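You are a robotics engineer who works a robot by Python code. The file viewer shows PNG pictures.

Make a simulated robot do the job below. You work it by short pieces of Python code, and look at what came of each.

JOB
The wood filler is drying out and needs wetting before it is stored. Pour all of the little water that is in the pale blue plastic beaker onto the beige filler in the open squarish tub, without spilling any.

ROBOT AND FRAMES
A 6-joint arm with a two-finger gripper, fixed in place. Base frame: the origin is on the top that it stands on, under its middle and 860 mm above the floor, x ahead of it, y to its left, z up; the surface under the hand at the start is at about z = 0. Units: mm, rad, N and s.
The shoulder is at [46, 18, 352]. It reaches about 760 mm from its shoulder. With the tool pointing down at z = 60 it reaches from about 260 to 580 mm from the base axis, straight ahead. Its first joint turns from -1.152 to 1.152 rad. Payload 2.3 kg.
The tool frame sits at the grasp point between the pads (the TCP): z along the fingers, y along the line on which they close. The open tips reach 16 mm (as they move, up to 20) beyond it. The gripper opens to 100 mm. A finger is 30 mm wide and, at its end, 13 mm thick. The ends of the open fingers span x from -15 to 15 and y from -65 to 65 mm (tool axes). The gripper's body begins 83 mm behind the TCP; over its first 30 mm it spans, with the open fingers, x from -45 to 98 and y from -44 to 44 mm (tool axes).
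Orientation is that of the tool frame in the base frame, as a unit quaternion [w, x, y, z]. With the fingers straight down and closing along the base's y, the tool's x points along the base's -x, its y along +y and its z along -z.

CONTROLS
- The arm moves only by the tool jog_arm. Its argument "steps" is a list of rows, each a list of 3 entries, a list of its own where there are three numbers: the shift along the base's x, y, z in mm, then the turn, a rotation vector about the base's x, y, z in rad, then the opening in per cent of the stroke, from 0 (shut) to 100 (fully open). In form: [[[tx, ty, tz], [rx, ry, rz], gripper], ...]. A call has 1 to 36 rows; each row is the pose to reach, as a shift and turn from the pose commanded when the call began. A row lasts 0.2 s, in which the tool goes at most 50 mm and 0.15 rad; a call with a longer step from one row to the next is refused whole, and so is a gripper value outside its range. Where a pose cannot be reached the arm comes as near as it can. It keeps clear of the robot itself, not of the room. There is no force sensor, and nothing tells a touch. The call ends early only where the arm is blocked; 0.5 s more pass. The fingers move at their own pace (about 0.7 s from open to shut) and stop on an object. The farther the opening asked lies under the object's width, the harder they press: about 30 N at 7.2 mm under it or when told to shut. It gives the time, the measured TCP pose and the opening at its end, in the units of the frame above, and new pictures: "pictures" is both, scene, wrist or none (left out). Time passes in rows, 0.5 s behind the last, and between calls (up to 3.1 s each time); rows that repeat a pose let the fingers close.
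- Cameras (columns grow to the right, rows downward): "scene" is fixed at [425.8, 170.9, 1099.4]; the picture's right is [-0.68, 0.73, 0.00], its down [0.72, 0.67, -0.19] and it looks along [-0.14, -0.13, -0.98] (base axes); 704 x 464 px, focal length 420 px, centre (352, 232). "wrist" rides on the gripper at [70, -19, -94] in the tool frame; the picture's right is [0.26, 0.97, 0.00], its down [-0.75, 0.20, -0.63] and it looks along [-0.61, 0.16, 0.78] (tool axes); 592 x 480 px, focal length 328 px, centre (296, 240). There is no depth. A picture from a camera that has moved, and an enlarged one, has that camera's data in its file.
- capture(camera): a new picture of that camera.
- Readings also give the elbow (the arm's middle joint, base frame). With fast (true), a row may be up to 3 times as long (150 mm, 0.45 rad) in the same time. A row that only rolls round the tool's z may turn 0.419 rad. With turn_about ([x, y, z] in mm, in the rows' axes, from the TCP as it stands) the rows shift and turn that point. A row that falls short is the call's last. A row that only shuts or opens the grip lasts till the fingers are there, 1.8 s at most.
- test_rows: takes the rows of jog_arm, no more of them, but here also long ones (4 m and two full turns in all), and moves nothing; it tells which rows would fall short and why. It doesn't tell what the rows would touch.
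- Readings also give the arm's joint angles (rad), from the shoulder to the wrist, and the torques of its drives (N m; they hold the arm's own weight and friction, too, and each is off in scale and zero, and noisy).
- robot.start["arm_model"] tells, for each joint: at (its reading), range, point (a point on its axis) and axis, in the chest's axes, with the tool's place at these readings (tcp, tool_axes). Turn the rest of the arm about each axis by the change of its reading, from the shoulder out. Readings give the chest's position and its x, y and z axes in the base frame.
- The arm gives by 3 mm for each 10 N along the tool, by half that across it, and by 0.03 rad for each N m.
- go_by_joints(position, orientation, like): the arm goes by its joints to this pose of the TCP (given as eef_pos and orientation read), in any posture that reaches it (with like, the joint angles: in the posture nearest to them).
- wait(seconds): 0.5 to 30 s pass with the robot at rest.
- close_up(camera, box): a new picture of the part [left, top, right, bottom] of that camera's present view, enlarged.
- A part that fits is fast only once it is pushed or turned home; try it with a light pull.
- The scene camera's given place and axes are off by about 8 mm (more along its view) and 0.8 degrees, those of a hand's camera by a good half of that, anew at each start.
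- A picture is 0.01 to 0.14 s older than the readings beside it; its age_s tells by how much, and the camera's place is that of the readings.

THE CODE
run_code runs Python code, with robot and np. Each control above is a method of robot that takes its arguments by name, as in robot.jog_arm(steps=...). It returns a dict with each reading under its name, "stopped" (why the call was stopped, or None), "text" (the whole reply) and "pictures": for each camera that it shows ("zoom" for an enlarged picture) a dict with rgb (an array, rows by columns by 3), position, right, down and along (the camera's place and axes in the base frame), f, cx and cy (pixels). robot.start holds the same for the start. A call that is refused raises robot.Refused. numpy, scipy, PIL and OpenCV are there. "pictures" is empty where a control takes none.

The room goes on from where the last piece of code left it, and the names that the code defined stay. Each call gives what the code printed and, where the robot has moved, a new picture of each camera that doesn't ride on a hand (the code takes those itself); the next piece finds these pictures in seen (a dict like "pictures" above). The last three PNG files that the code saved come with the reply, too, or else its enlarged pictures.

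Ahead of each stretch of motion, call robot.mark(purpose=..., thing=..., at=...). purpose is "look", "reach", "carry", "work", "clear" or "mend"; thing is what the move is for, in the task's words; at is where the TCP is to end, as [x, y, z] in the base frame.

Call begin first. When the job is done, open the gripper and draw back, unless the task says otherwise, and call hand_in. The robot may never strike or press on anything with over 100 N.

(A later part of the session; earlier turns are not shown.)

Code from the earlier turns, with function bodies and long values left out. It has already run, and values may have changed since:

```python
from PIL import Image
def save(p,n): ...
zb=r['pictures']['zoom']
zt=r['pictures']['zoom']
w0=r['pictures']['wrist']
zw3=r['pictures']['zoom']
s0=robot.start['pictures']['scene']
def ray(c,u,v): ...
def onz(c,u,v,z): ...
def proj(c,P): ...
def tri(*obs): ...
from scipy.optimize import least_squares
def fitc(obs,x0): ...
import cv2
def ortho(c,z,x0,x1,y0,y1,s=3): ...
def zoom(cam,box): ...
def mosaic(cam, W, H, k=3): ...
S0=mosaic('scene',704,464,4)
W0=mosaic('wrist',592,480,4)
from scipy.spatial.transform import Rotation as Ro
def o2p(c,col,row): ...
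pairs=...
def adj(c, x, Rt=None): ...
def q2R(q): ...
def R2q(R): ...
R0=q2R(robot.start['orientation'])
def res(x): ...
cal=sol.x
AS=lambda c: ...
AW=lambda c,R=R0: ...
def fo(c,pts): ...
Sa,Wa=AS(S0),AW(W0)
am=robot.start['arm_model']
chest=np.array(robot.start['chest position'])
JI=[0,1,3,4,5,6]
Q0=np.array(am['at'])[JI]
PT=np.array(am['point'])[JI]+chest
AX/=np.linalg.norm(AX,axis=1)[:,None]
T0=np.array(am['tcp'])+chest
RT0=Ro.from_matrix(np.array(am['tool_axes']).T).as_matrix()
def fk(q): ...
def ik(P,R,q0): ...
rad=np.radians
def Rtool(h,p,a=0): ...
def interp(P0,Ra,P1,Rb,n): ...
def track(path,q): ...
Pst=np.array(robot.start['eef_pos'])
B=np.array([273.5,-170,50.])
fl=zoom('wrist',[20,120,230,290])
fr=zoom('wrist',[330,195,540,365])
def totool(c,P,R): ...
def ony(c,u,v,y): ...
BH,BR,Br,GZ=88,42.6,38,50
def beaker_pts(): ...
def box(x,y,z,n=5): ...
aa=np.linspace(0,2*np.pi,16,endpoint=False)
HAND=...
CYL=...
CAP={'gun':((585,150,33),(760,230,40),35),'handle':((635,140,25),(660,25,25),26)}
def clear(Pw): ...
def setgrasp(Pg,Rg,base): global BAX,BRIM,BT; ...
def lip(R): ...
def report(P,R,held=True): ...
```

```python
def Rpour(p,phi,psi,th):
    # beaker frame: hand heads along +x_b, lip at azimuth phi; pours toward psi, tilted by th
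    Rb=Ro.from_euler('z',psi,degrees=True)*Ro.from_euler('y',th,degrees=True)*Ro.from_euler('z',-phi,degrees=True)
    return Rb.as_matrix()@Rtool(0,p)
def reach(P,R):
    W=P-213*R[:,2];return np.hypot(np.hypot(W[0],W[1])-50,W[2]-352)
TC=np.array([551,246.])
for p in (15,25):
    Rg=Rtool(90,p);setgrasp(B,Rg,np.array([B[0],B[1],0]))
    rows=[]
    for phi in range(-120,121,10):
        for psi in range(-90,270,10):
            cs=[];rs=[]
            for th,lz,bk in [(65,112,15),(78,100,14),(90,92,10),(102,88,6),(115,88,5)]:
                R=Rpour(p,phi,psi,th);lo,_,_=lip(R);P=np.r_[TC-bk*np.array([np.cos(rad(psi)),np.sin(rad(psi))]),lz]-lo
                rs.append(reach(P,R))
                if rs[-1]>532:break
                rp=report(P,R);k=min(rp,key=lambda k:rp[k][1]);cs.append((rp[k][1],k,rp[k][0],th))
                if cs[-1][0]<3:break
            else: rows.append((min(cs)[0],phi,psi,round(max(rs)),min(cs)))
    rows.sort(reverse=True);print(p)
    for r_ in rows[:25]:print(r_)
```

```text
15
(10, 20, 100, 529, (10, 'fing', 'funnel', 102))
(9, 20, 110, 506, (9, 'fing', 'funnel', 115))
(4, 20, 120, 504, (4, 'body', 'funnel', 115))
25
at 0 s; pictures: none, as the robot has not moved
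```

```python
Wt=totool(AW(w0),Pst,R0);M=np.diag([1,-1,1.]);Wm=dict(Wt)
for k in('position','right','down','along'): Wm[k]=M@Wt[k]
def onx(c,u,v,x):
    d=ray(c,u,v);return c['position']+d*(x-c['position'][0])/d[0]
print('disc',tri((Wm,82,436),(Wt,442,468)))
for u,v in [(88,140),(70,170),(56,213),(35,255),(15,310),(0,345),(0,440)]: print('L',onx(Wt,u,v,12),onx(Wt,u,v,0))
for u,v in [(464,222),(476,290),(487,335),(510,400),(527,470)]: print('R',onx(Wt,u,v,12))
print('inner ring',fitc([(Sa,fo(S0,[(356,583),(399,539),(443,583),(399,627)])),(Wa,fo(W0,[(329,521),(381,469),(434,521),(381,574)]))],[390,212,100,30]))
HAND={'fing':np.vstack([box((-15,15),(40,56),(-10,20)),box((-15,15),(-56,-40),(-10,20)),box((-16,16),(35,60),(-60,-10)),box((-16,16),(-60,-35),(-60,-10)),box((-20,20),(-50,50),(-83,-60))]),
 'body':np.vstack([box((-25,25),(-46,46),(-135,-83)),box((-45,0),(-20,20),(-150,-83))]+[np.c_[38*np.cos(aa),38*np.sin(aa),np.full(16,z)] for z in np.linspace(-250,-135,6)]),
 'cam':box((25,98),(-44,15),(-130,-83))}
def evalp(p,phi,psi,dz=0,lim=534,cmin=8):
    cs=[];rs=[]
    for th,lz,bk in [(65,112,15),(78,100,14),(90,92,10),(100,90,6),(110,90,5)]:
        R=Rpour(p,phi,psi,th);lo,_,_=lip(R);P=np.r_[TC-bk*np.array([np.cos(rad(psi)),np.sin(rad(psi))]),lz+dz]-lo
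        rs.append(reach(P,R))
        if rs[-1]>lim:return None
        rp=report(P,R);k=min(rp,key=lambda k:rp[k][1]);cs.append((rp[k][1],k,rp[k][0],th))
        if cs[-1][0]<cmin:return None
    return (min(cs)[0],phi,psi,round(max(rs)),min(cs))
for p in (10,15,20,25,35,45):
    Rg=Rtool(90,p);setgrasp(B,Rg,np.array([B[0],B[1],0]))
    rows=[evalp(p,phi,psi) for phi in range(-120,121,5) for psi in range(-90,270,5)]
    rows=sorted([r for r in rows if r],reverse=True);print(p,len(rows))
    for r_ in rows[:10]:print(r_)
```

```text
disc (array([-14. ,  42.2, -69.8]), [0.0, 0.0])
L [ 12.   -72.6    6.84] [  0.   -83.78  28.35]
L [ 12.   -68.7  -12.29] [  0.   -79.08   5.27]
L [ 12.   -62.46 -31.5 ] [  0.   -71.55 -17.9 ]
L [ 12.   -59.14 -45.78] [  0.   -67.55 -35.13]
L [ 12.   -54.85 -59.39] [  0.   -62.38 -51.54]
L [ 12.   -53.01 -66.23] [  0.   -60.16 -59.8 ]
L [ 12.   -44.68 -79.67] [  0.   -50.11 -76.  ]
R [12.   68.4  10.12]
R [ 12.    54.2  -29.95]
R [ 12.    49.17 -46.82]
R [ 12.    45.9  -64.06]
R [ 12.    41.6  -77.42]
inner ring (array([389.8, 201.6, 125.2,  27.7]), np.float64(0.5))
10 22
(17, 20, 90, 529, (17, 'beaker', 'gun', 65))
(15, 25, 95, 504, (15, 'beaker', 'gun', 65))
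(15, 25, 90, 514, (15, 'body', 'funnel', 90))
(15, 20, 95, 520, (15, 'beaker', 'gun', 65))
(13, 25, 100, 495, (13, 'beaker', 'gun', 65))
(13, 20, 100, 511, (13, 'beaker', 'gun', 65))
(13, 15, 100, 527, (13, 'beaker', 'gun', 65))
(12, 25, 105, 486, (12, 'beaker', 'gun', 65))
(12, 20, 105, 503, (12, 'beaker', 'gun', 65))
(12, 15, 105, 519, (12, 'beaker', 'gun', 65))
15 20
(15, 25, 95, 515, (15, 'beaker', 'gun', 65))
(15, 25, 90, 525, (15, 'body', 'funnel', 90))
(15, 20, 95, 529, (15, 'beaker', 'gun', 65))
(13, 25, 100, 504, (13, 'beaker', 'gun', 65))
(13, 20, 100, 520, (13, 'beaker', 'gun', 65))
(12, 25, 105, 494, (12, 'beaker', 'gun', 65))
(12, 20, 105, 510, (12, 'beaker', 'gun', 65))
(12, 15, 105, 526, (12, 'beaker', 'gun', 65))
(11, 25, 110, 485, (11, 'beaker', 'gun', 65))
(11, 20, 120, 504, (11, 'beaker', 'gun', 65))
20 17
(13, 20, 100, 529, (13, 'beaker', 'gun', 65))
(12, 25, 105, 503, (12, 'beaker', 'gun', 65))
(12, 25, 100, 514, (12, 'cam', 'pipeR', 110))
(12, 25, 95, 526, (12, 'cam', 'pipeR', 110))
(12, 20, 105, 518, (12, 'beaker', 'gun', 65))
(12, 15, 105, 533, (12, 'beaker', 'gun', 65))
(11, 25, 110, 492, (11, 'beaker', 'gun', 65))
(11, 20, 120, 501, (11, 'beaker', 'gun', 65))
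(11, 20, 115, 497, (11, 'beaker', 'gun', 65))
(11, 20, 110, 507, (11, 'beaker', 'gun', 65))
25 6
(11, 15, 125, 521, (11, 'beaker', 'gun', 65))
(11, 15, 120, 515, (11, 'beaker', 'gun', 65))
(11, 15, 115, 519, (11, 'beaker', 'gun', 65))
(11, 15, 110, 530, (11, 'beaker', 'gun', 65))
(11, 10, 120, 531, (11, 'beaker', 'gun', 65))
(9, 15, 130, 528, (9, 'body', 'funnel', 110))
35 0
45 0
at 0 s; pictures: none, as the robot has not moved
```

```python
def bez(pts,s):
    pts=[np.array(p,float) for p in pts]
    while len(pts)>1: pts=[a+(b-a)*s for a,b in zip(pts,pts[1:])]
    return pts[0]
def ease(n,a=0.3):
    t=np.linspace(0,1,2001);v=np.minimum(1,np.minimum(t,1-t)/a);v=np.sin(v*np.pi/2)**1.3;s=np.cumsum(v);s=(s-s[0])/(s[-1]-s[0])
    return np.interp(np.arange(1,n+1)/n,t,s)
def slerp(Ra,Rb,s): return Ro.from_rotvec(Ro.from_matrix(Rb@Ra.T).as_rotvec()*s).as_matrix()@Ra
cmdP,cmdR=Pst.copy(),R0.copy()
def mkrows(path,g):
    g=[g]*len(path) if np.isscalar(g) else g
    return [[(P-cmdP).round(2).tolist(),Ro.from_matrix(R@cmdR.T).as_rotvec().round(5).tolist(),float(gg)] for (P,R),gg in zip(path,g)]
def steps(path,P0=None,Ra=None):
    pp=[(cmdP if P0 is None else P0,cmdR if Ra is None else Ra)]+list(path)
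    return max(np.linalg.norm(b[0]-a[0]) for a,b in zip(pp,pp[1:])),max(Ro.from_matrix(b[1]@a[1].T).magnitude() for a,b in zip(pp,pp[1:]))
def go(path,g,pictures=None):
    global cmdP,cmdR,last
    kw={'pictures':pictures} if pictures else {}
    last=robot.jog_arm(steps=mkrows(path,g),**kw);cmdP,cmdR=path[-1][0].copy(),path[-1][1].copy()
    print(last['text']);print('stopped',last['stopped'],'err',np.array(last['eef_pos'])-cmdP,Ro.from_matrix(q2R(last['orientation'])@cmdR.T).as_rotvec()*1000)
    return last
B=np.array([273.5,-170,52.]);Rg=Rtool(88,15);setgrasp(B,Rg,np.array([B[0],B[1],0]))
Ppre=np.array([271.5,-230,100.]);Rpre=Rtool(88,22)
path1=[(bez([Pst,[310,-110,330],[272,-255,190],Ppre],s),slerp(R0,Rpre,s)) for s in ease(19)]
print(steps(path1));tr=track(path1+[(B,Rg)],Q0);print(tr)
print([min(report(P,R,False).values(),key=lambda t:t[1]) for P,R in path1+[(B,Rg)]])
print(robot.test_rows(steps=mkrows(path1+[(B,Rg)],100))['text'])
q=np.array([-0.2,1,1.2,0,1,0])
for phi,psi in [(22,95),(22,92),(20,97)]:
  print(phi,psi)
  for th,lz,bk in [(30,165,45),(45,140,25),(58,122,16),(70,108,14),(80,100,12),(90,96,10),(100,96,7),(110,100,5)]:
    R=Rpour(15,phi,psi,th);lo,_,_=lip(R);P=np.r_[TC+[3,0]-bk*np.array([np.cos(rad(psi)),np.sin(rad(psi))]),lz]-lo;q,e=ik(P,R,q)
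    print(th,P.round(),q,round(reach(P,R)),report(P,R))
```

```text
(np.float64(46.27326812202915), 0.13417124680443412)
[[-0.36  0.2   1.63  0.01  1.31  0.37  0.  ]
 [-0.31  0.19  1.67  0.03  1.3   0.34  0.  ]
 [-0.21  0.17  1.73  0.08  1.29  0.28  0.  ]
 [-0.08  0.17  1.79  0.13  1.28  0.2   0.  ]
 [ 0.08  0.19  1.84  0.19  1.28  0.11  0.  ]
 [ 0.24  0.25  1.86  0.23  1.29  0.03  0.  ]
 [ 0.38  0.34  1.85  0.26  1.3  -0.03  0.  ]
 [ 0.5   0.45  1.81  0.28  1.33 -0.07  0.  ]
 [ 0.61  0.56  1.75  0.29  1.36 -0.08  0.  ]
 [ 0.7   0.69  1.68  0.31  1.41 -0.07  0.  ]
 [ 0.77  0.81  1.59  0.33  1.45 -0.04  0.  ]
 [ 0.83  0.94  1.49  0.35  1.51  0.    0.  ]
 [ 0.89  1.06  1.39  0.38  1.56  0.06  0.  ]
 [ 0.93  1.17  1.3   0.41  1.61  0.12  0.  ]
 [ 0.97  1.27  1.22  0.45  1.65  0.19  0.  ]
 [ 0.99  1.35  1.17  0.49  1.67  0.25  0.  ]
 [ 1.01  1.4   1.14  0.52  1.68  0.29  0.  ]
 [ 1.01  1.42  1.13  0.54  1.68  0.31  0.  ]
 [ 1.02  1.43  1.13  0.54  1.68  0.31  0.  ]
 [ 0.95  1.58  1.18  0.63  1.62  0.23  0.  ]]
[('funnel', 164), ('funnel', 160), ('funnel', 155), ('funnel', 151), ('funnel', 157), ('noz', 171), ('noz', 173), ('pipeH', 178), ('pipeH', 180), ('bowl', 176), ('bowl', 168), ('bowl', 162), ('table', 142), ('table', 123), ('table', 106), ('table', 93), ('table', 84), ('table', 80), ('table', 79), ('table', 30)]
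every row is in reach
22 95
30 [563. 146. 155.] [-0.    1.08  1.38  1.3   0.78  0.71] 451 {'fing': ('funnel', 58), 'body': ('can', 77), 'cam': ('funnel', 77), 'beaker': ('gun', 25)}
45 [561. 166. 145.] [-0.13  1.02  1.4   1.05  0.53  0.93] 448 {'fing': ('funnel', 44), 'body': ('funnel', 53), 'cam': ('funnel', 52), 'beaker': ('gun', 16)}
58 [560. 177. 139.] [-0.23  1.01  1.37  0.54  0.4   1.41] 452 {'fing': ('funnel', 34), 'body': ('funnel', 40), 'cam': ('funnel', 39), 'beaker': ('gun', 14)}
70 [559. 184. 136.] [-0.32  1.03  1.31 -0.06  0.43  1.97] 461 {'fing': ('funnel', 29), 'body': ('funnel', 31), 'cam': ('funnel', 33), 'beaker': ('gun', 17)}
80 [559. 191. 136.] [-0.4   1.06  1.23 -0.4   0.56  2.28] 473 {'fing': ('funnel', 27), 'body': ('funnel', 27), 'cam': ('funnel', 29), 'beaker': ('gun', 24)}
90 [558. 200. 139.] [-0.48  1.12  1.11 -0.59  0.75  2.42] 488 {'fing': ('funnel', 26), 'body': ('funnel', 26), 'cam': ('funnel', 30), 'beaker': ('gun', 35)}
100 [557. 211. 144.] [-0.55  1.21  0.94 -0.7   0.96  2.45] 506 {'fing': ('funnel', 24), 'body': ('funnel', 26), 'cam': ('funnel', 38), 'beaker': ('tub', 42)}
110 [556. 222. 152.] [-0.61  1.33  0.69 -0.78  1.2   2.41] 526 {'fing': ('funnel', 24), 'body': ('funnel', 30), 'cam': ('pipeR', 35), 'beaker': ('pipeR', 37)}
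22 92
30 [557. 146. 155.] [-0.01  1.05  1.46  1.39  0.73  0.65] 439 {'fing': ('funnel', 53), 'body': ('funnel', 71), 'cam': ('funnel', 71), 'beaker': ('gun', 26)}
45 [557. 165. 145.] [-0.14  1.    1.46  1.11  0.48  0.91] 439 {'fing': ('funnel', 38), 'body': ('funnel', 48), 'cam': ('funnel', 48), 'beaker': ('gun', 17)}
58 [556. 177. 139.] [-0.24  0.99  1.41  0.52  0.36  1.48] 447 {'fing': ('funnel', 30), 'body': ('funnel', 36), 'cam': ('funnel', 37), 'beaker': ('gun', 15)}
70 [556. 184. 136.] [-0.33  1.02  1.33 -0.11  0.42  2.08] 458 {'fing': ('funnel', 26), 'body': ('funnel', 28), 'cam': ('funnel', 30), 'beaker': ('gun', 18)}
80 [556. 191. 136.] [-0.41  1.06  1.23 -0.42  0.58  2.36] 472 {'fing': ('funnel', 25), 'body': ('funnel', 25), 'cam': ('funnel', 29), 'beaker': ('gun', 25)}
90 [556. 200. 139.] [-0.49  1.13  1.09 -0.59  0.78  2.47] 490 {'fing': ('funnel', 24), 'body': ('funnel', 24), 'cam': ('funnel', 32), 'beaker': ('gun', 36)}
100 [555. 211. 144.] [-0.56  1.23  0.89 -0.68  1.01  2.48] 510 {'fing': ('funnel', 22), 'body': ('funnel', 26), 'cam': ('funnel', 41), 'beaker': ('pipeR', 40)}
110 [555. 222. 152.] [-0.62  1.38  0.59 -0.76  1.27  2.4 ] 532 {'fing': ('funnel', 24), 'body': ('funnel', 31), 'cam': ('pipeR', 35), 'beaker': ('pipeR', 36)}
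20 97
30 [566. 147. 155.] [0.   1.12 1.27 1.18 0.85 0.8 ] 466 {'fing': ('funnel', 62), 'body': ('can', 84), 'cam': ('funnel', 84), 'beaker': ('gun', 25)}
45 [564. 166. 145.] [-0.12  1.05  1.31  0.93  0.61  1.01] 461 {'fing': ('funnel', 49), 'body': ('funnel', 60), 'cam': ('funnel', 57), 'beaker': ('gun', 15)}
58 [562. 177. 139.] [-0.22  1.03  1.3   0.51  0.49  1.4 ] 463 {'fing': ('funnel', 39), 'body': ('funnel', 45), 'cam': ('funnel', 44), 'beaker': ('gun', 14)}
70 [562. 184. 136.] [-0.31  1.05  1.25  0.01  0.5   1.86] 469 {'fing': ('funnel', 33), 'body': ('funnel', 35), 'cam': ('funnel', 37), 'beaker': ('gun', 16)}
80 [561. 192. 136.] [-0.39  1.08  1.17 -0.32  0.61  2.16] 479 {'fing': ('funnel', 29), 'body': ('funnel', 31), 'cam': ('funnel', 33), 'beaker': ('gun', 23)}
90 [560. 200. 139.] [-0.47  1.14  1.06 -0.53  0.78  2.32] 493 {'fing': ('funnel', 28), 'body': ('funnel', 29), 'cam': ('funnel', 33), 'beaker': ('gun', 34)}
100 [558. 211. 144.] [-0.54  1.22  0.9  -0.66  0.98  2.38] 509 {'fing': ('funnel', 26), 'body': ('funnel', 30), 'cam': ('funnel', 39), 'beaker': ('tub', 42)}
110 [557. 222. 152.] [-0.61  1.34  0.66 -0.76  1.21  2.35] 528 {'fing': ('funnel', 25), 'body': ('funnel', 33), 'cam': ('pipeR', 37), 'beaker': ('pipeR', 39)}
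at 0 s; pictures: scene
```

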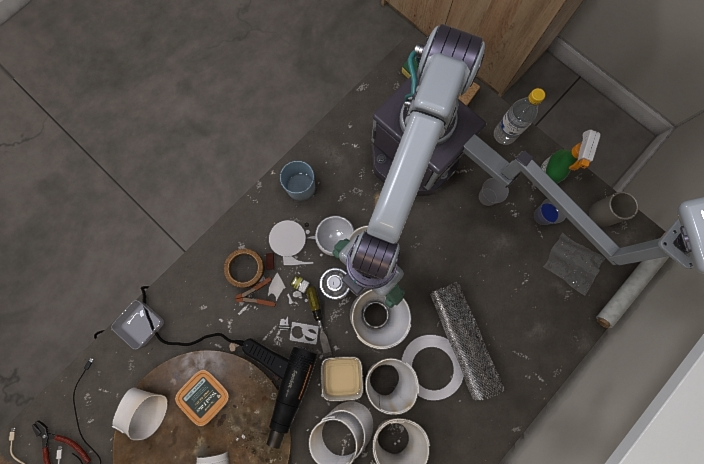

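```python
z=zoom('scene',[420,80,704,330]);save(z,'a1.png')
for uv in [(468,146),(510,175),(525,160),(612,256),(670,243),(700,230)]:
    print(uv,[onz(s0,*uv,h).round().tolist() for h in (0,200,400,600,800)])
for qq in (tr[-1][:6],q): print([p.round().tolist() for p in fk(qq)[2]])
```

```text
(468, 146) [[-132.0, 95.0, 0.0], [-30.0, 109.0, 200.0], [71.0, 123.0, 400.0], [173.0, 136.0, 600.0], [274.0, 150.0, 800.0]]
(510, 175) [[-145.0, 234.0, 0.0], [-41.0, 222.0, 200.0], [63.0, 211.0, 400.0], [167.0, 199.0, 600.0], [270.0, 188.0, 800.0]]
(525, 160) [[-207.0, 237.0, 0.0], [-92.0, 225.0, 200.0], [23.0, 213.0, 400.0], [138.0, 201.0, 600.0], [254.0, 189.0, 800.0]]
(612, 256) [[-152.0, 571.0, 0.0], [-47.0, 498.0, 200.0], [58.0, 425.0, 400.0], [164.0, 353.0, 600.0], [269.0, 280.0, 800.0]]
(670, 243) [[-284.0, 664.0, 0.0], [-155.0, 574.0, 200.0], [-26.0, 484.0, 400.0], [103.0, 395.0, 600.0], [232.0, 305.0, 800.0]]
(700, 230) [[-368.0, 702.0, 0.0], [-224.0, 606.0, 200.0], [-79.0, 509.0, 400.0], [65.0, 412.0, 600.0], [210.0, 316.0, 800.0]]
[[-0.0, 1.0, 240.0], [29.0, -40.0, 352.0], [200.0, -282.0, 323.0], [231.0, -326.0, 261.0], [266.0, -376.0, 107.0], [268.0, -315.0, 91.0]]
[[-0.0, 1.0, 240.0], [41.0, 29.0, 352.0], [283.0, 198.0, 394.0], [350.0, 245.0, 385.0], [473.0, 330.0, 315.0], [498.0, 298.0, 267.0]]
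at 0 s; pictures: a1.png
```

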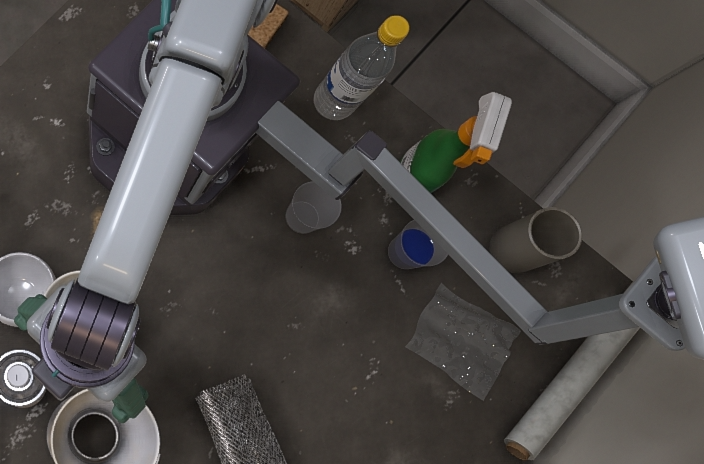

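```python
robot.mark(purpose='reach',thing='pale blue plastic beaker',at=B.tolist())
r=go(path1,100,'wrist')
P1,R1=np.array(r['eef_pos']),q2R(r['orientation'])
w1=r['pictures']['wrist'];save(w1,'w.png')
W1=mosaic('wrist',592,480,3);save(W1,'W1.png')
z=zoom('scene',[215,90,365,230]);save(z,'a1.png');zs1=z
```

```text
time: 4.2
eef_pos: [272.6, -228.8, 101.1]
orientation: [-0.387, 0.596, 0.577, 0.403]
width: 99.9
joint angles: [1.014, 1.421, 0.0, 1.143, 0.548, 1.674, 0.307]
joint torques: [-0.76, -12.14, -0.75, -1.67, 0.28, 0.92, 0.08]
elbow: [181.8, -296.6, 369.7]
joints allow a turn about the tool's z of: [2.618, -3.316]
chest position: [-0.3, 0.7, 352.1]
chest axes: [[1.0, 0.0, 0.0], [0.0, 1.0, 0.0], [0.0, 0.0, 1.0]]
stopped None err [1.1 1.2 1.1] [-1.47 -3.71 -0.02]
at 4 s; pictures: scene, w.png, W1.png, a1.png
```

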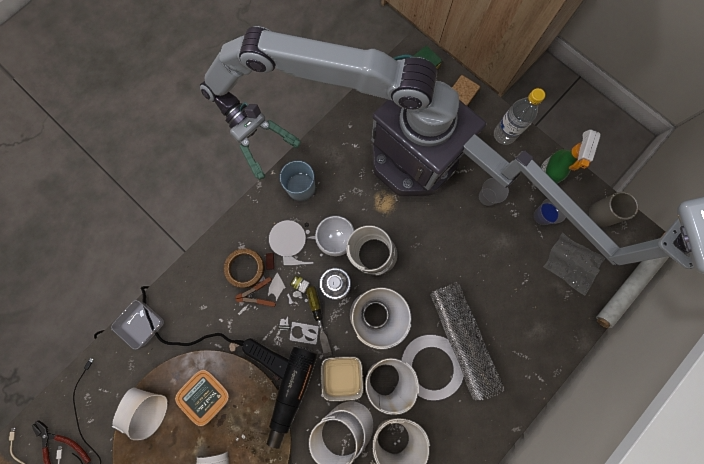

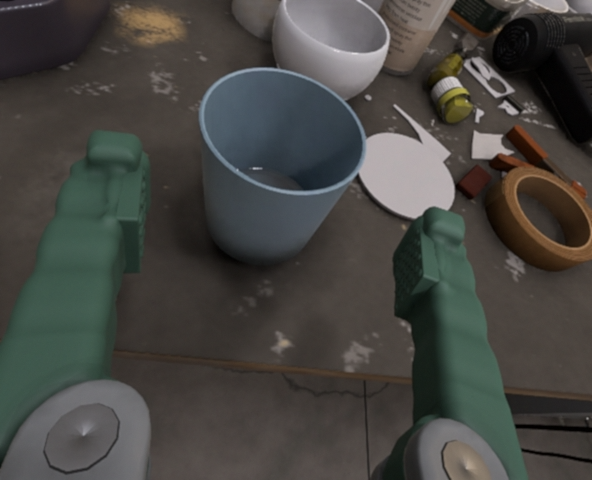

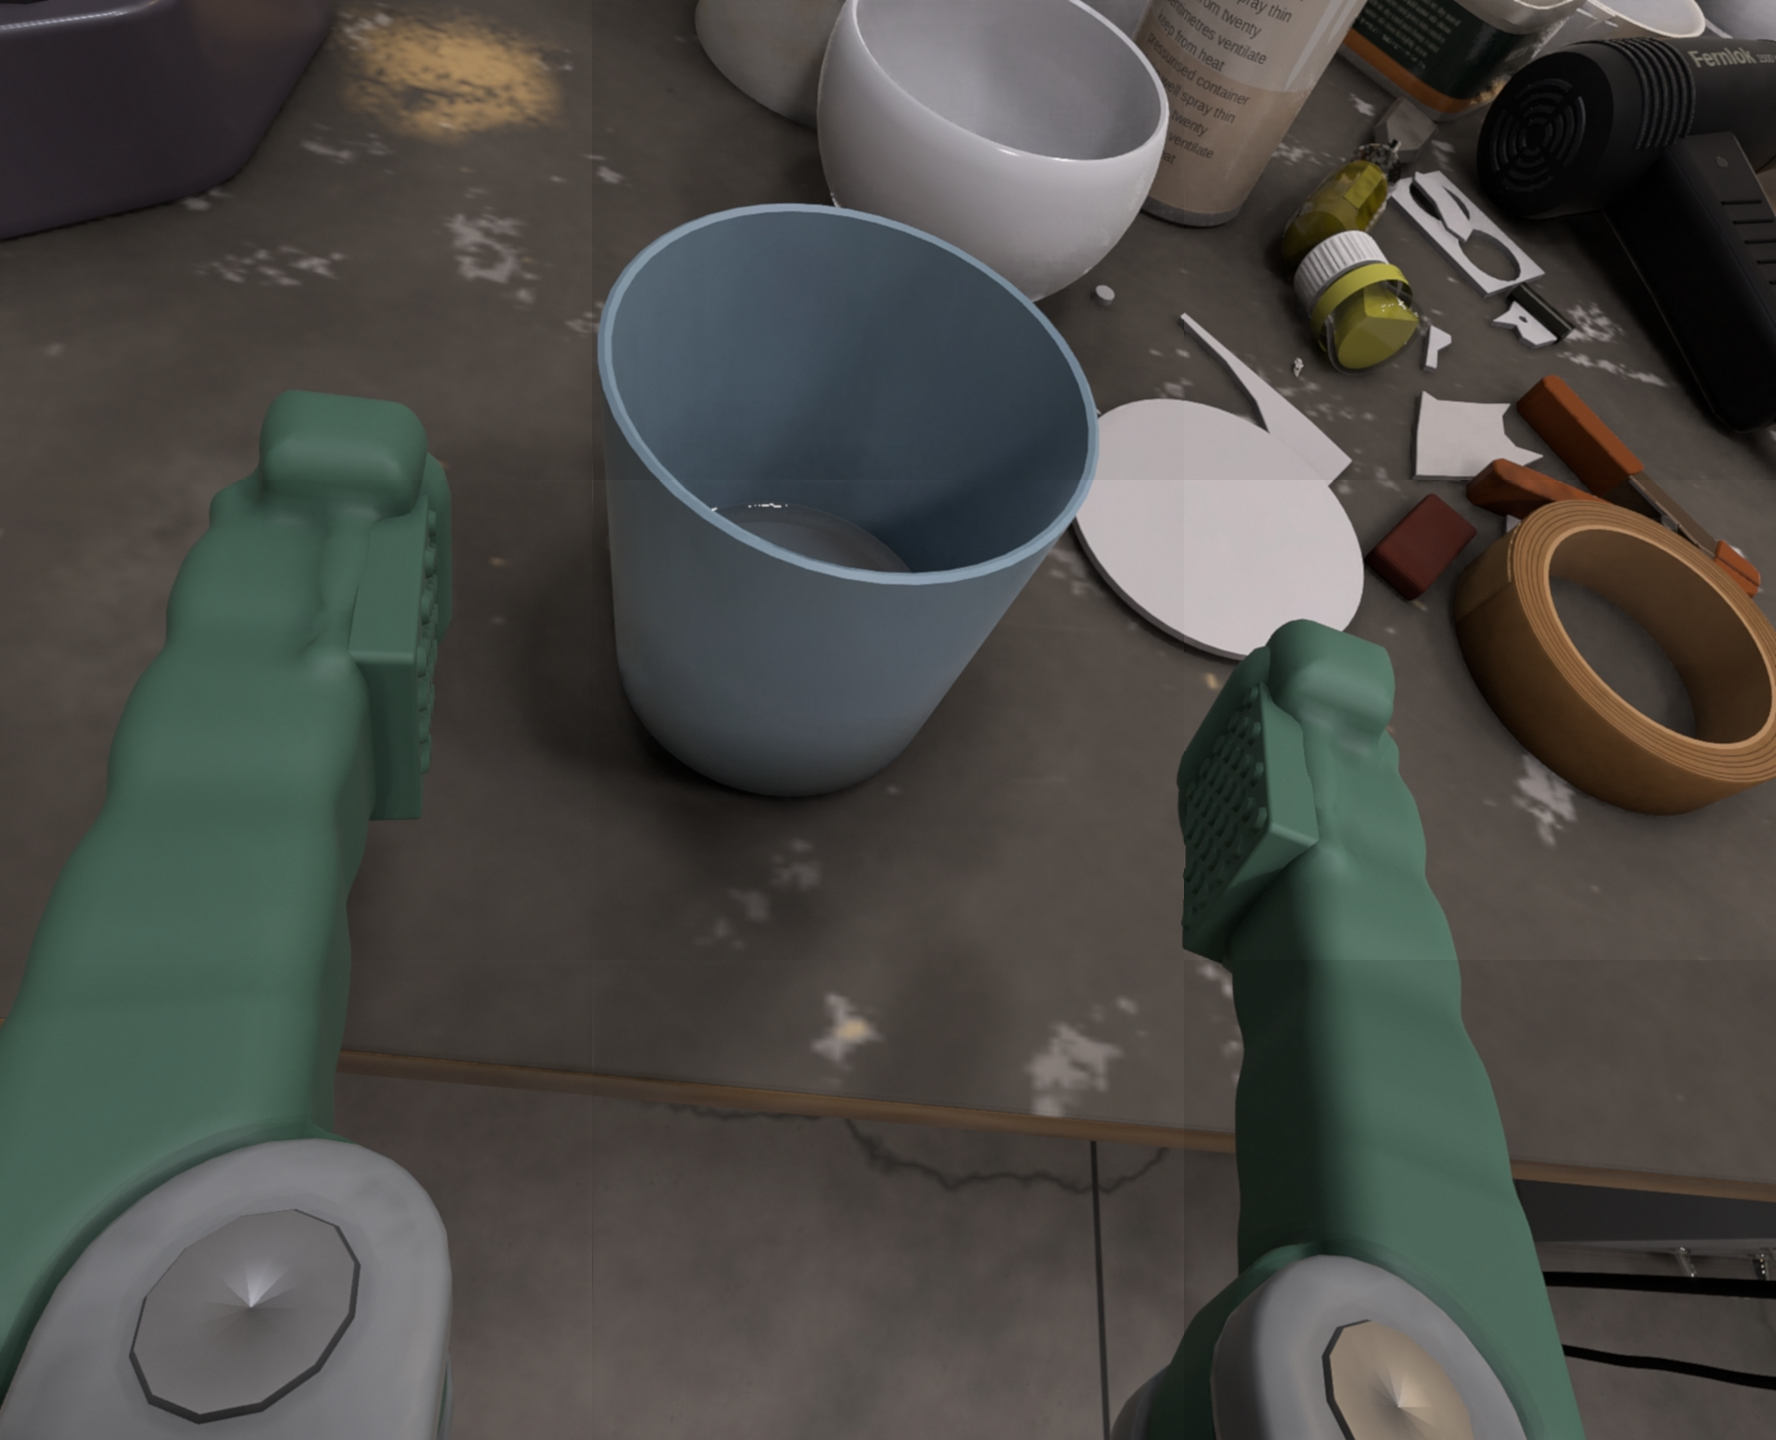

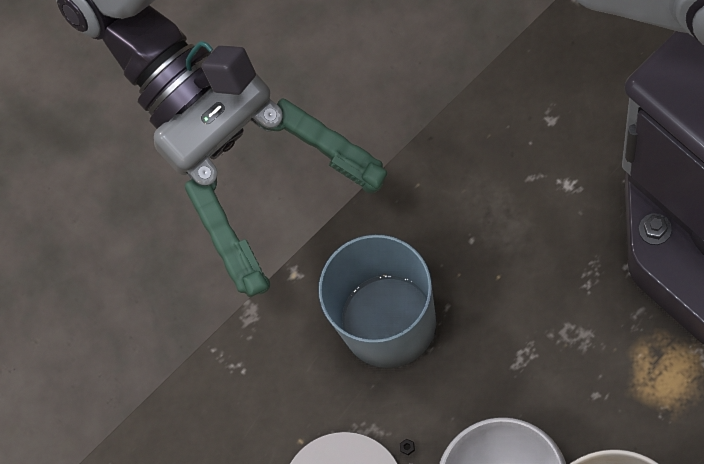

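```python
S1=mosaic('scene',704,464,4)
z=zoom('scene',[222,95,312,185]);save(z,'a1.png');zs2=z
# correspondences of bench marks: (scene obs), (W0 obs or None), (W1 obs or None), height
o0=lambda c,p:(c,*o2p(c,*p))
marks=[]
w1m={4:(1184,317),5:(1350,462),6:(1421,392),7:(1541,457)}
for i,(a,b) in enumerate(pairs):
    m=[('S',*o0(S0,a)),('W0',*o0(W0,b))]
    if i in w1m:m.append(('W1',W1,*w1m[i]))
    if i==10:m.append(('W1',W1,1545,797))
    if i==0:m.append(('W1',W1,1432,171)) if False else None
    marks.append((m,2 if i<8 else 0))
marks+=[([('S',zb,192,192),('W1',W1,852,1030)],0),([('S',zb,550,195),('W1',W1,497,562)],0),([('S',zb,503,131),('W1',W1,53,348)],0),([('S',zb,116,258),('W1',W1,1072,1060)],0),([('S',zb,331,386),('W1',W1,1211,681)],0)][:3]
marks+=[([('S',zb,116,258),('W1',W1,1072,1060)],0)]
rimW=[(598,350),(640,255),(790,204),(950,247),(1060,337),(1099,430),(1050,538),(910,585),(760,553),(660,477)]
rimS=[(236.5,217),(335,121),(434,214),(335,309),(266,148),(404,147),(266,283),(404,281)]
botW=[(640,718),(700,772),(790,797),(870,779)]
def cams(x):
    return {'S':lambda c:adj(c,x[:6]),'W0':lambda c:adj(c,x[6:12],R0),'W1':lambda c:adj(c,x[6:12],R1)}
def res2(x):
    C=cams(x);o=[]
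    for m,h in marks:
        Ps=np.array([onz(C[k](c),u,v,x[12]+h)[:2] for k,c,u,v in m]);o+=list(((Ps-Ps.mean(0))/0.8).ravel())
    bx,by,bh,br,bb=x[13:18]
    for k,c,pts in (('W1',W1,rimW),('S',zb,rimS)):
        for u,v in pts:
            P=onz(C[k](c),u,v,bh);o.append((np.hypot(P[0]-bx,P[1]-by)-br)/0.5)
    for u,v in botW:
        P=onz(C['W1'](W1),u,v,x[12]+1);o.append((np.hypot(P[0]-bx,P[1]-by)-bb)/1.)
    for u,v in [(360,352),(441,275),(310,337)]:
        P=onz(C['S'](zb),u,v,x[12]+1);o.append((np.hypot(P[0]-bx,P[1]-by)-bb)/1.)
    # finger symmetry in the wrist camera
    t=totool(C['W1'](W1),P1,R1);tm=dict(t)
    for k in('position','right','down','along'): tm[k]=M@t[k]
    for l,r_ in [((250,1305),(1399,1405)),((419,818),(1184,947)),((414,657),(1268,825))]:
        Pq,e=tri((tm,*l),(t,*r_))
        d1=ray(tm,*l);d2=ray(t,*r_);n=np.cross(d1,d2);n/=np.linalg.norm(n);o.append(n@(tm['position']-t['position'])/0.5)
    o+=list(x[:3]/np.array([5,5,9]))+list(x[3:6]/0.009)+list(x[6:9]/3)+list(x[9:12]/0.005)+[x[12]/1.]
    return np.array(o)
sol=least_squares(res2,np.r_[cal,273.5,-170,88,42.6,38],x_scale=[1,1,1,.002,.002,.002]*2+[1]*6);cal2=sol.x
print(cal2[:3],cal2[3:6]*1000,cal2[6:9],cal2[9:12]*1000,cal2[12:]);print(sol.fun.round(1))
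print(np.sqrt(np.diag(np.linalg.inv(sol.jac.T@sol.jac)))[12:])
C=cams(cal2)
t=totool(C['W1'](W1),P1,R1);tm=dict(t)
for k in('position','right','down','along'): tm[k]=M@t[k]
for l,r_ in [((250,1305),(1399,1405)),((419,818),(1184,947)),((414,657),(1268,825)),((425,500),(1258,686))]: print(tri((tm,*l),(t,*r_)))
# finger pivots seen from above
for a,b in [((204,172),(250,1305)),((270,114),(1399,1405))]: pass
print('pivots',[R1.T@(onz(C['S'](zs1),*uv,137)-P1) for uv in [(204,172),(270,114)]],'tips',[R1.T@(onz(C['S'](zs1),*uv,103)-P1) for uv in [(258,288),(376,181)]])
print('water',[ [np.hypot(*(onz(C['W1'](W1),u,v,h)[:2]-cal2[13:15])).round(1) for u,v in [(715,510),(775,505),(850,525),(905,563)]] for h in (5,10,15,20)])
```

```text
[  11.92    8.7  -176.29] [-9.51 44.32 49.38] [-6.97 15.84 71.95] [ 12.51  19.26 -46.81] [  10.92  281.83 -117.32   76.89   35.59   33.08]
[ -0.1  -0.    0.1   0.    0.2  -0.7  -0.2   0.7  -0.5  -0.3   0.5   0.3  -0.5  -0.9   0.5   0.9  -1.3   3.9   2.4   6.4  -1.1 -10.3  -0.3   2.5   3.2   5.8
  -2.9  -8.4  -4.1 -12.5  -1.6 -10.8   5.7  23.3  -0.4   1.7   1.    4.4  -0.6  -6.1   3.1   0.8  -3.1  -0.8  -0.3   4.3   0.3  -4.3  -0.7   1.1   4.9   4.1
  -4.2  -5.2   0.2  -0.7  -0.2   0.7  -1.    1.2   1.   -1.2 -17.1  17.7  17.1 -17.7  31.  -16.9 -31.   16.9  -0.2   0.7   0.2  -0.7  -1.8  -3.3  -2.   -0.4
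   0.7  -0.1  -2.8  -1.7  -0.2  -1.4   0.6   2.7   1.6   1.4   2.5   2.    0.6   1.4  -1.3   0.3   1.3   1.4  -0.8   1.9  -2.8   1.1   2.    2.1   2.4   1.7
 -19.6  -1.1   4.9   5.5  -2.3   5.3  24.    2.5   3.9  -9.4  10.9]
[0.9  0.92 1.52 0.96 0.24 0.46]
(array([ 50.3,   7.6, -17.4]), [0.3, 0.3])
(array([44.9, 10.3, -4.6]), [0.5, 0.5])
(array([49. , 10.9, -3.5]), [0.5, 0.5])
(array([48.4, 13.4,  4.4]), [0.7, 0.7])
pivots [array([35.72, 43.9 , -7.  ]), array([ 34.75, -10.54,  -9.95])] tips [array([28.68, 63.64, 66.3 ]), array([ 26.89, -37.8 ,  60.86])]
water [[np.float64(35.5), np.float64(37.4), np.float64(39.3), np.float64(40.1)], [np.float64(31.7), np.float64(33.0), np.float64(34.8), np.float64(36.2)], [np.float64(28.1), np.float64(28.7), np.float64(30.4), np.float64(32.3)], [np.float64(24.6), np.float64(24.4), np.float64(26.0), np.float64(28.6)]]
at 4 s; pictures: a1.png
```

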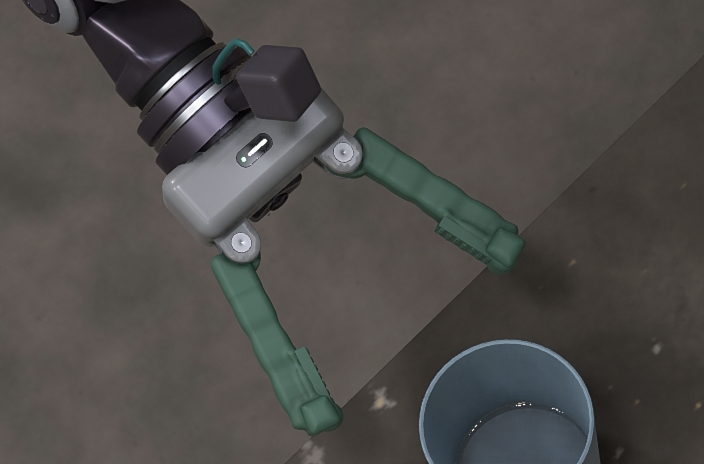

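```python
a=ortho(AS(S1),0,130,600,-290,200,2);b=ortho(AW(W1,R1),0,130,600,-290,200,2)
Image.fromarray(a).save('a1.png');Image.fromarray(b).save('a2.png');Image.fromarray(a//2+b//2).save('a3.png')
```

```text
at 4 s; pictures: a1.png, a2.png, a3.png
```

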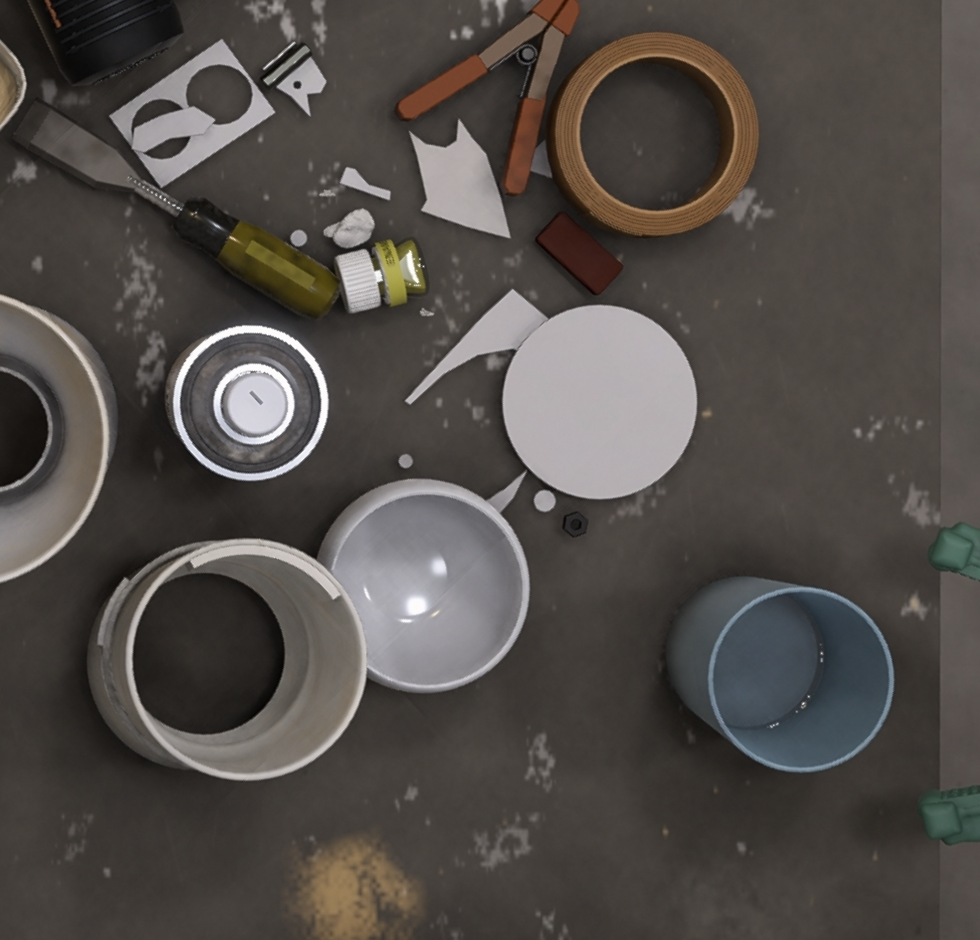

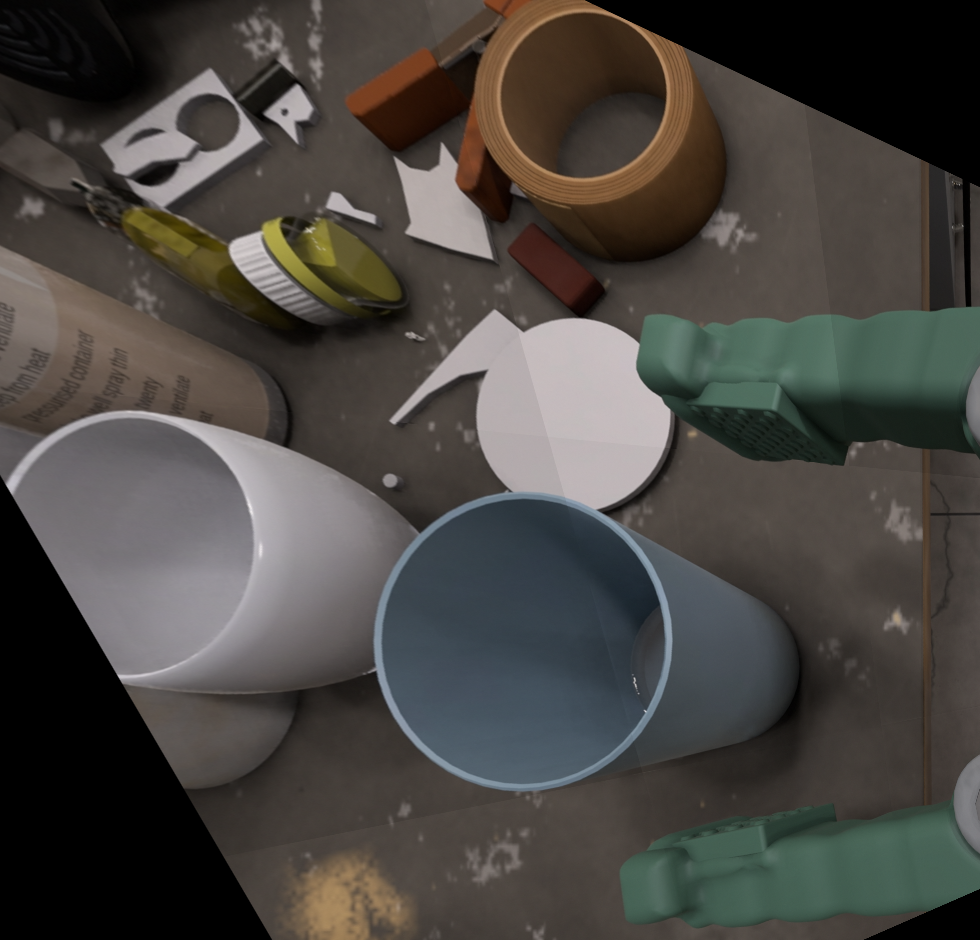

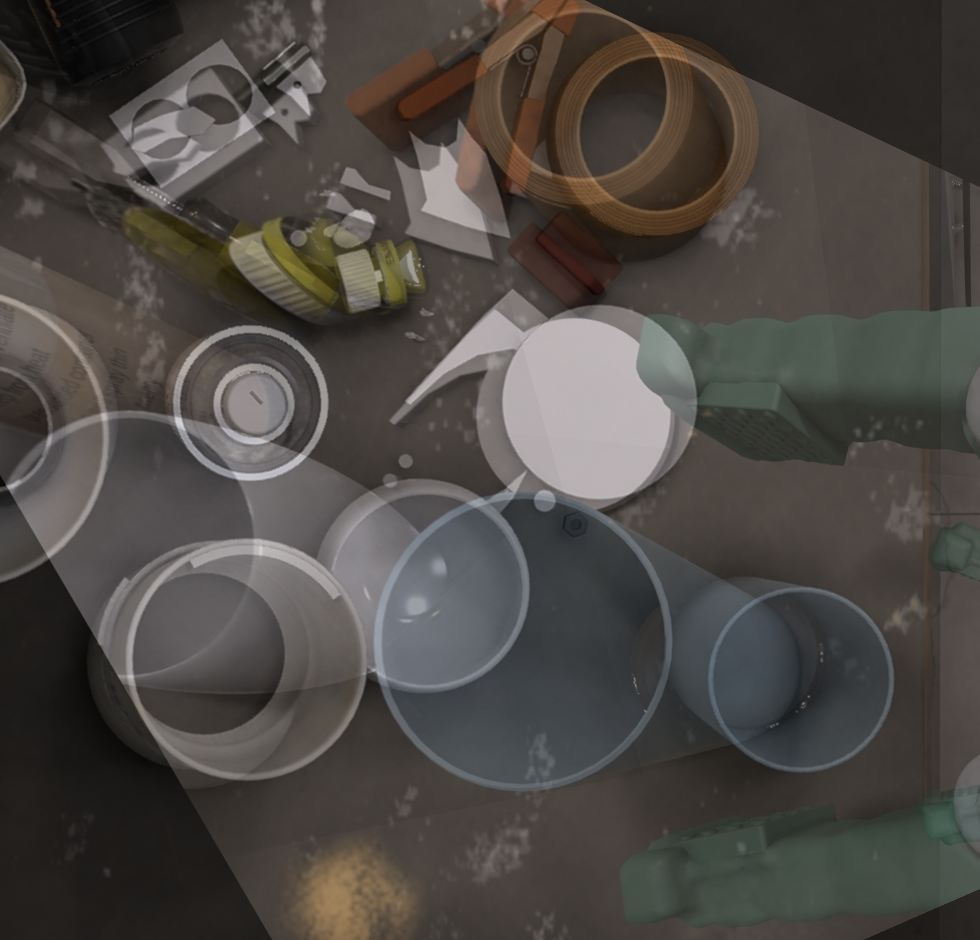

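```python
p1=[((915,605),(896,620),0),((920,507),(903,522),0),((707,413),(692,434),0),((745,207),(728,229),0),((408,403),(393,423),2),((513,289),(496,310),2),((510,238),(495,262),2),((410,131),(394,156),2),((460,120),(443,143),2),((411,793),(404,810),0),((503,845),(494,860),0),((24,171),(31,207),0),((274,112),(265,142),3),((428,312),(415,336),1),((405,461),(391,480),2)]
o2=lambda c,p:proj(c,[600-p[1]/2,200-p[0]/2,0])
marks=[([('S',*o0(S0,a)),('W0',*o0(W0,b))],2 if i<8 else 0) for i,(a,b) in enumerate(pairs)]
marks+=[([('S',S1,*o2(AS(S1),a)),('W1',W1,*o2(AW(W1,R1),b))],h) for a,b,h in p1]
def cams(x):
    return {'S':lambda c:adj(c,x[:6]),'W0':lambda c:adj(adj(c,x[6:12],R0),x[18:24]),'W1':lambda c:adj(adj(c,x[6:12],R1),x[24:30]),'W':lambda c,R:adj(c,x[6:12],R)}
def res3(x): return np.r_[res2(x),x[18:21]/0.7,x[21:24]/0.002,x[24:27]/0.7,x[27:30]/0.002]
sol=least_squares(res3,np.r_[cal,273.5,-170,88,42.6,38,np.zeros(12)],x_scale=[1,1,1,.002,.002,.002]*2+[1]*6+[1,1,1,.002,.002,.002]*2,loss='soft_l1',f_scale=1.5);cal2=sol.x
print(cal2[:3],cal2[3:6]*1000,cal2[6:9],cal2[9:12]*1000,cal2[12:18],cal2[18:]*([1,1,1,1000,1000,1000]*2));print(sol.fun.round(1))
print(np.sqrt(np.diag(np.linalg.inv(sol.jac.T@sol.jac)))[12:18])
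C=cams(cal2)
t=totool(C['W1'](W1),P1,R1);tm=dict(t)
for k in('position','right','down','along'): tm[k]=M@t[k]
for l,r_ in [((250,1305),(1399,1405)),((419,818),(1184,947)),((414,657),(1268,825)),((425,500),(1258,686))]: print(tri((tm,*l),(t,*r_)))
ts=totool(C['S'](zs2),P1,R1)
print('pivots',tri((ts,343,153),(t,250,1305)),tri((ts,241,242),(t,1399,1405)))
print('tips',[onx(ts,*uv,5) for uv in [(325,418),(507,250)]])
print('water',[ [np.hypot(*(onz(C['W1'](W1),u,v,h)[:2]-cal2[13:15])).round(1) for u,v in [(715,510),(775,505),(850,525),(905,563)]] for h in (5,10,15,20)])
print('tub',onz(C['S'](zt),364,254,53))
```

```text
[-1.23 -1.61 -9.08] [0.96 0.76 9.55] [-0.02  3.73 -1.9 ] [-10.81   8.05  -1.75] [   0.03  271.6  -160.96   89.38   42.25   37.69] [ 0.05  0.17 -0.08  0.42 -0.04  0.74 -0.02 -0.14  0.11  0.97  0.17 -0.71]
[-0.6  0.1  0.6 -0.1 -0.2 -0.   0.2  0.  -0.4  0.   0.4 -0.  -0.4 -0.1  0.4  0.1  0.2 -0.1 -0.2  0.1  0.1 -0.3 -0.1  0.3  0.5  0.6 -0.5 -0.6  0.4 -0.1 -0.4
  0.1  0.1 -0.4 -0.1  0.4  0.2  0.1 -0.2 -0.1 -0.4 -0.1  0.4  0.1  0.6  0.6 -0.6 -0.6  0.3 -0.3 -0.3  0.3 -0.   0.6  0.  -0.6  0.5  0.1 -0.5 -0.1 -0.4  0.1
  0.4 -0.1 -0.2 -0.4  0.2  0.4 -0.  -0.2  0.   0.2  0.6  0.4 -0.6 -0.4 -0.3 -0.7  0.3  0.7 -0.8 -0.6  0.8  0.6  0.1  0.2 -0.1 -0.2 -0.2  0.2  0.2 -0.2  0.1
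 -0.1 -0.1  0.1  1.2  1.5 -1.2 -1.5  0.1 -0.6 -0.1  0.6 -0.3 -0.1  0.3  0.1 -0.1 -0.3  0.6 -0.6 -0.1  0.4 -0.9 -0.   0.7 -1.1  0.1 -0.1  0.5  0.2  1.  -0.6
 -0.2  0.5  0.1 -0.1  0.3  0.8 -0.8  0.4 -0.7 -0.3 -0.  -0.3 -0.2 -0.3 -1.   0.1  0.1  1.1 -0.   1.2 -0.6 -2.2  1.6 -0.3  0.   0.1  0.2 -0.1  0.2 -0.   0.4
 -0.  -0.2  0.2  0.5  0.1 -0.4]
[0.96 1.55 2.06 1.06 0.3  0.5 ]
(array([  9.5,  33.5, -75.4]), [0.1, 0.1])
(array([-13.2,  44.6, -20.3]), [0.0, 0.0])
(array([  7.9,  44.7, -19.7]), [0.1, 0.1])
(array([ 7.7, 53.4,  8.9]), [0.1, 0.1])
pivots (array([ 11.8, -32.5, -76.1]), [0.4, 0.4]) (array([ 11.6,  31.8, -76.3]), [0.1, 0.1])
tips [array([ 5.  , 58.78,  8.36]), array([  5.  , -61.38,   7.25])]
water [[np.float64(41.9), np.float64(42.3), np.float64(42.7), np.float64(42.9)], [np.float64(38.3), np.float64(38.1), np.float64(38.4), np.float64(39.2)], [np.float64(34.8), np.float64(33.9), np.float64(34.0), np.float64(35.5)], [np.float64(31.5), np.float64(29.7), np.float64(29.7), np.float64(32.0)]]
tub [546.93 254.05  53.  ]
at 4 s; pictures: none, as the robot has not moved
```

```python
cmdP=P1.copy()
BASE=np.array([cal2[13],cal2[14],0]);BH,BR,Br=89.4,42.25,37.7
Rg=Rtool(88,15);B=BASE+[0,0,52]
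path2=[(bez([cmdP,[270.3,-205,64],B],s),slerp(cmdR,Rg,s)) for s in ease(8,0.45)]
print(steps(path2))
robot.mark(purpose='reach',thing='pale blue plastic beaker',at=B.tolist())
r=go(path2+[(B,Rg)]*2,[100]*9+[76],'wrist')
P2,R2=np.array(r['eef_pos']),q2R(r['orientation'])
w2=r['pictures']['wrist'];save(w2,'w.png')
z=zoom('scene',[235,115,335,215]);save(z,'a1.png');zs3=z
```

```text
(np.float64(16.678311190599473), 0.024168501030782868)
time: 6.6
eef_pos: [270.2, -162.0, 52.3]
orientation: [-0.424, 0.572, 0.551, 0.436]
width: 85.8
joint angles: [0.948, 1.564, 0.0, 1.241, 0.63, 1.578, 0.208]
joint torques: [-0.61, -11.13, -0.78, -1.05, 0.23, 0.96, 0.09]
elbow: [206.4, -279.2, 328.4]
joints allow a turn about the tool's z of: [2.793, -3.142]
chest position: [-0.3, 0.7, 352.1]
chest axes: [[1.0, 0.0, 0.0], [0.0, 1.0, 0.0], [0.0, 0.0, 1.0]]
stopped None err [-1.4  -1.04  0.3 ] [-1.84  4.65  1.02]
at 7 s; pictures: scene, w.png, a1.png
```

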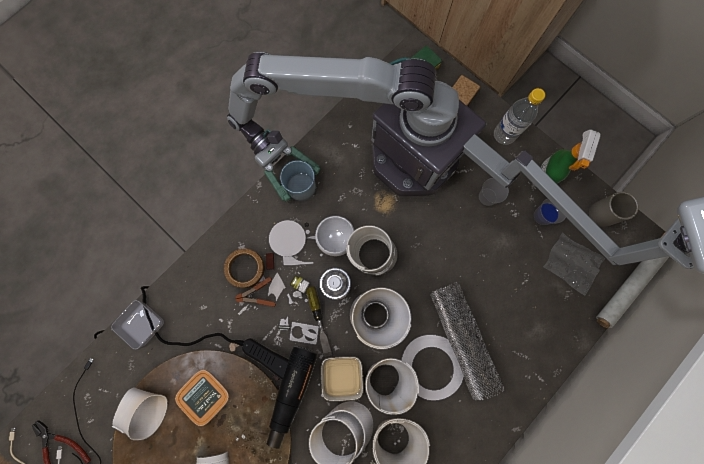

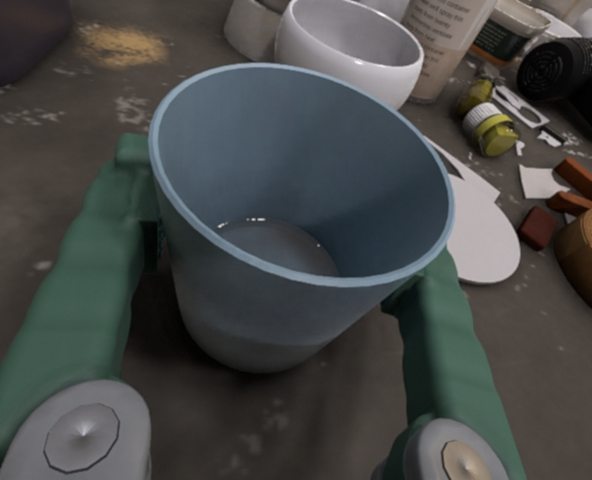

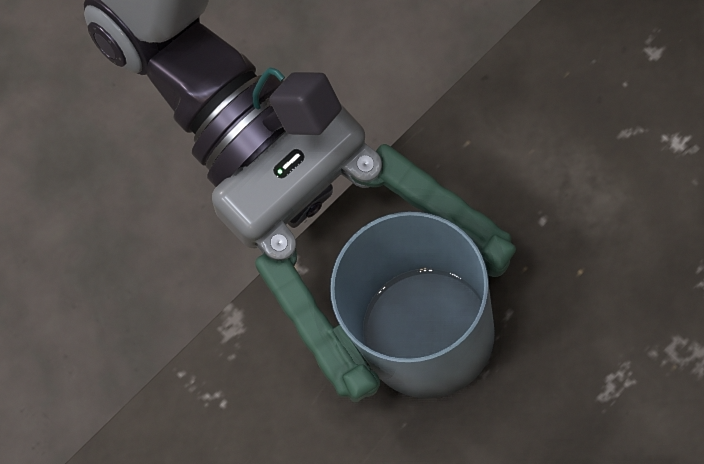

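```python
W2=mosaic('wrist',592,480,2)
def rimfit(Wc,Ra,Pa,c0,ax0,r0=42.25,show=None):
    # edge of the light rim band, searched radially from the predicted outer circle
    cam=totool(C['W'](Wc,Ra),Pa,Ra)
    e1=np.cross(ax0,[0,1,0]);e1/=np.linalg.norm(e1);e2=np.cross(ax0,e1)
    a=np.linspace(0,2*np.pi,72,endpoint=False)
    circ=lambda r:c0+r*(np.outer(np.cos(a),e1)+np.outer(np.sin(a),e2))
    im=Wc['rgb'].copy()
    for u,v in proj(cam,circ(r0)): cv2.circle(im,(int(round(u)),int(round(v))),2,(255,0,0),-1)
    if show: Image.fromarray(im).save(show)
setgrasp(P2,R2,BASE);rimfit(W2,R2,P2,BRIM,BAX,show='a1.png');print(BRIM,BAX)
print('rim',fitc([(C['W'](w2,R2),[(149,140),(175,88),(255,62),(350,82),(420,135),(455,205),(430,265),(340,288),(250,266),(180,213)]),(C['S'](zs3),[(330.5,288),(411,212),(491,286),(411,362)])],[271,-161,89,42]))
Sa,Wa=C['S'](S0),C['W0'](W0)
print('funnel',fitc([(Sa,fo(S0,[(271,590),(385,482),(484,585),(360,691),(300,515)])),(Wa,fo(W0,[(171,470),(320,323),(465,470),(320,616)]))],[430,230,200,60]))
print('can',fitc([(Sa,fo(S0,[(528,567),(584,511),(639,566),(584,621)])),(Wa,fo(W0,[(536,500),(600,435),(665,500),(600,564)]))],[400,100,200,30]))
print('pipeR',fitc([(Sa,fo(S0,[(100,440),(193,349),(289,440),(195,533)])),(Wa,fo(W0,[(45,385),(145,266),(155,479),(230,305)]))],[400,300,100,60]))
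print('tub corner',tri((C['S'](zt),262,371),(C['W0'](zw3),215,388)),tri((C['S'](zt),250,160),(C['W0'](zw3),67,180)),tri((C['S'](zt),475,358),(C['W0'](zw3),493,245)))
print('gun',tri((Sa,*o2p(S0,403,189)),(Wa,*o2p(W0,402,136))),tri((Sa,*o2p(S0,451,299)),(Wa,*o2p(W0,455,260))),'F',tri((Sa,*o2p(S0,478,248)),(Wa,*o2p(W0,480,192))))
print('gun rear',tri((Wa,*o2p(W0,515,303)),(C['W1'](W1),1535,134)), 'F',tri((Sa,*o2p(S0,478,248)),(C['W1'](W1),1697,61)))
print([onz(Sa,*o2p(S0,*p),35).round() for p in [(463,339),(537,307),(400,200),(478,165),(358,80),(417,57)]])
z=zoom('wrist',[440,0,592,123]);save(z,'a2.png');zw4=z
```

```text
[36.11  1.2  -8.62] [ 0.97 -0.   -0.26]
rim (array([ 270.6, -160.5,   89.5,   42.8]), np.float64(1.2))
funnel (array([386.7, 217.7, 200.6,  61.5]), np.float64(0.7))
can (array([398.3,  92.6, 126.1,  34.3]), np.float64(0.9))
pipeR (array([474.6, 341. , 109.3,  59.2]), np.float64(1.7))
tub corner (array([608.1, 254.7,  51.1]), [0.5, 0.5]) (array([552.8, 195.5,  48. ]), [0.5, 0.5]) (array([546.2, 315.5,  43.9]), [0.2, 0.2])
gun (array([647.8, 211.1,  58.8]), [0.0, 0.0]) (array([575.5, 178.5,  51.3]), [0.2, 0.2]) F (array([607.5, 161. ,  65.5]), [0.5, 0.5])
gun rear (array([557.8, 141.4,  33.1]), [1.1, 1.1]) F (array([607.7, 160.2,  67.5]), [0.7, 0.7])
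[array([551., 170.,  35.]), array([573., 119.,  35.]), array([645., 214.,  35.]), array([670., 161.,  35.]), array([727., 244.,  35.]), array([744., 203.,  35.])]
at 7 s; pictures: a1.png, a2.png
```

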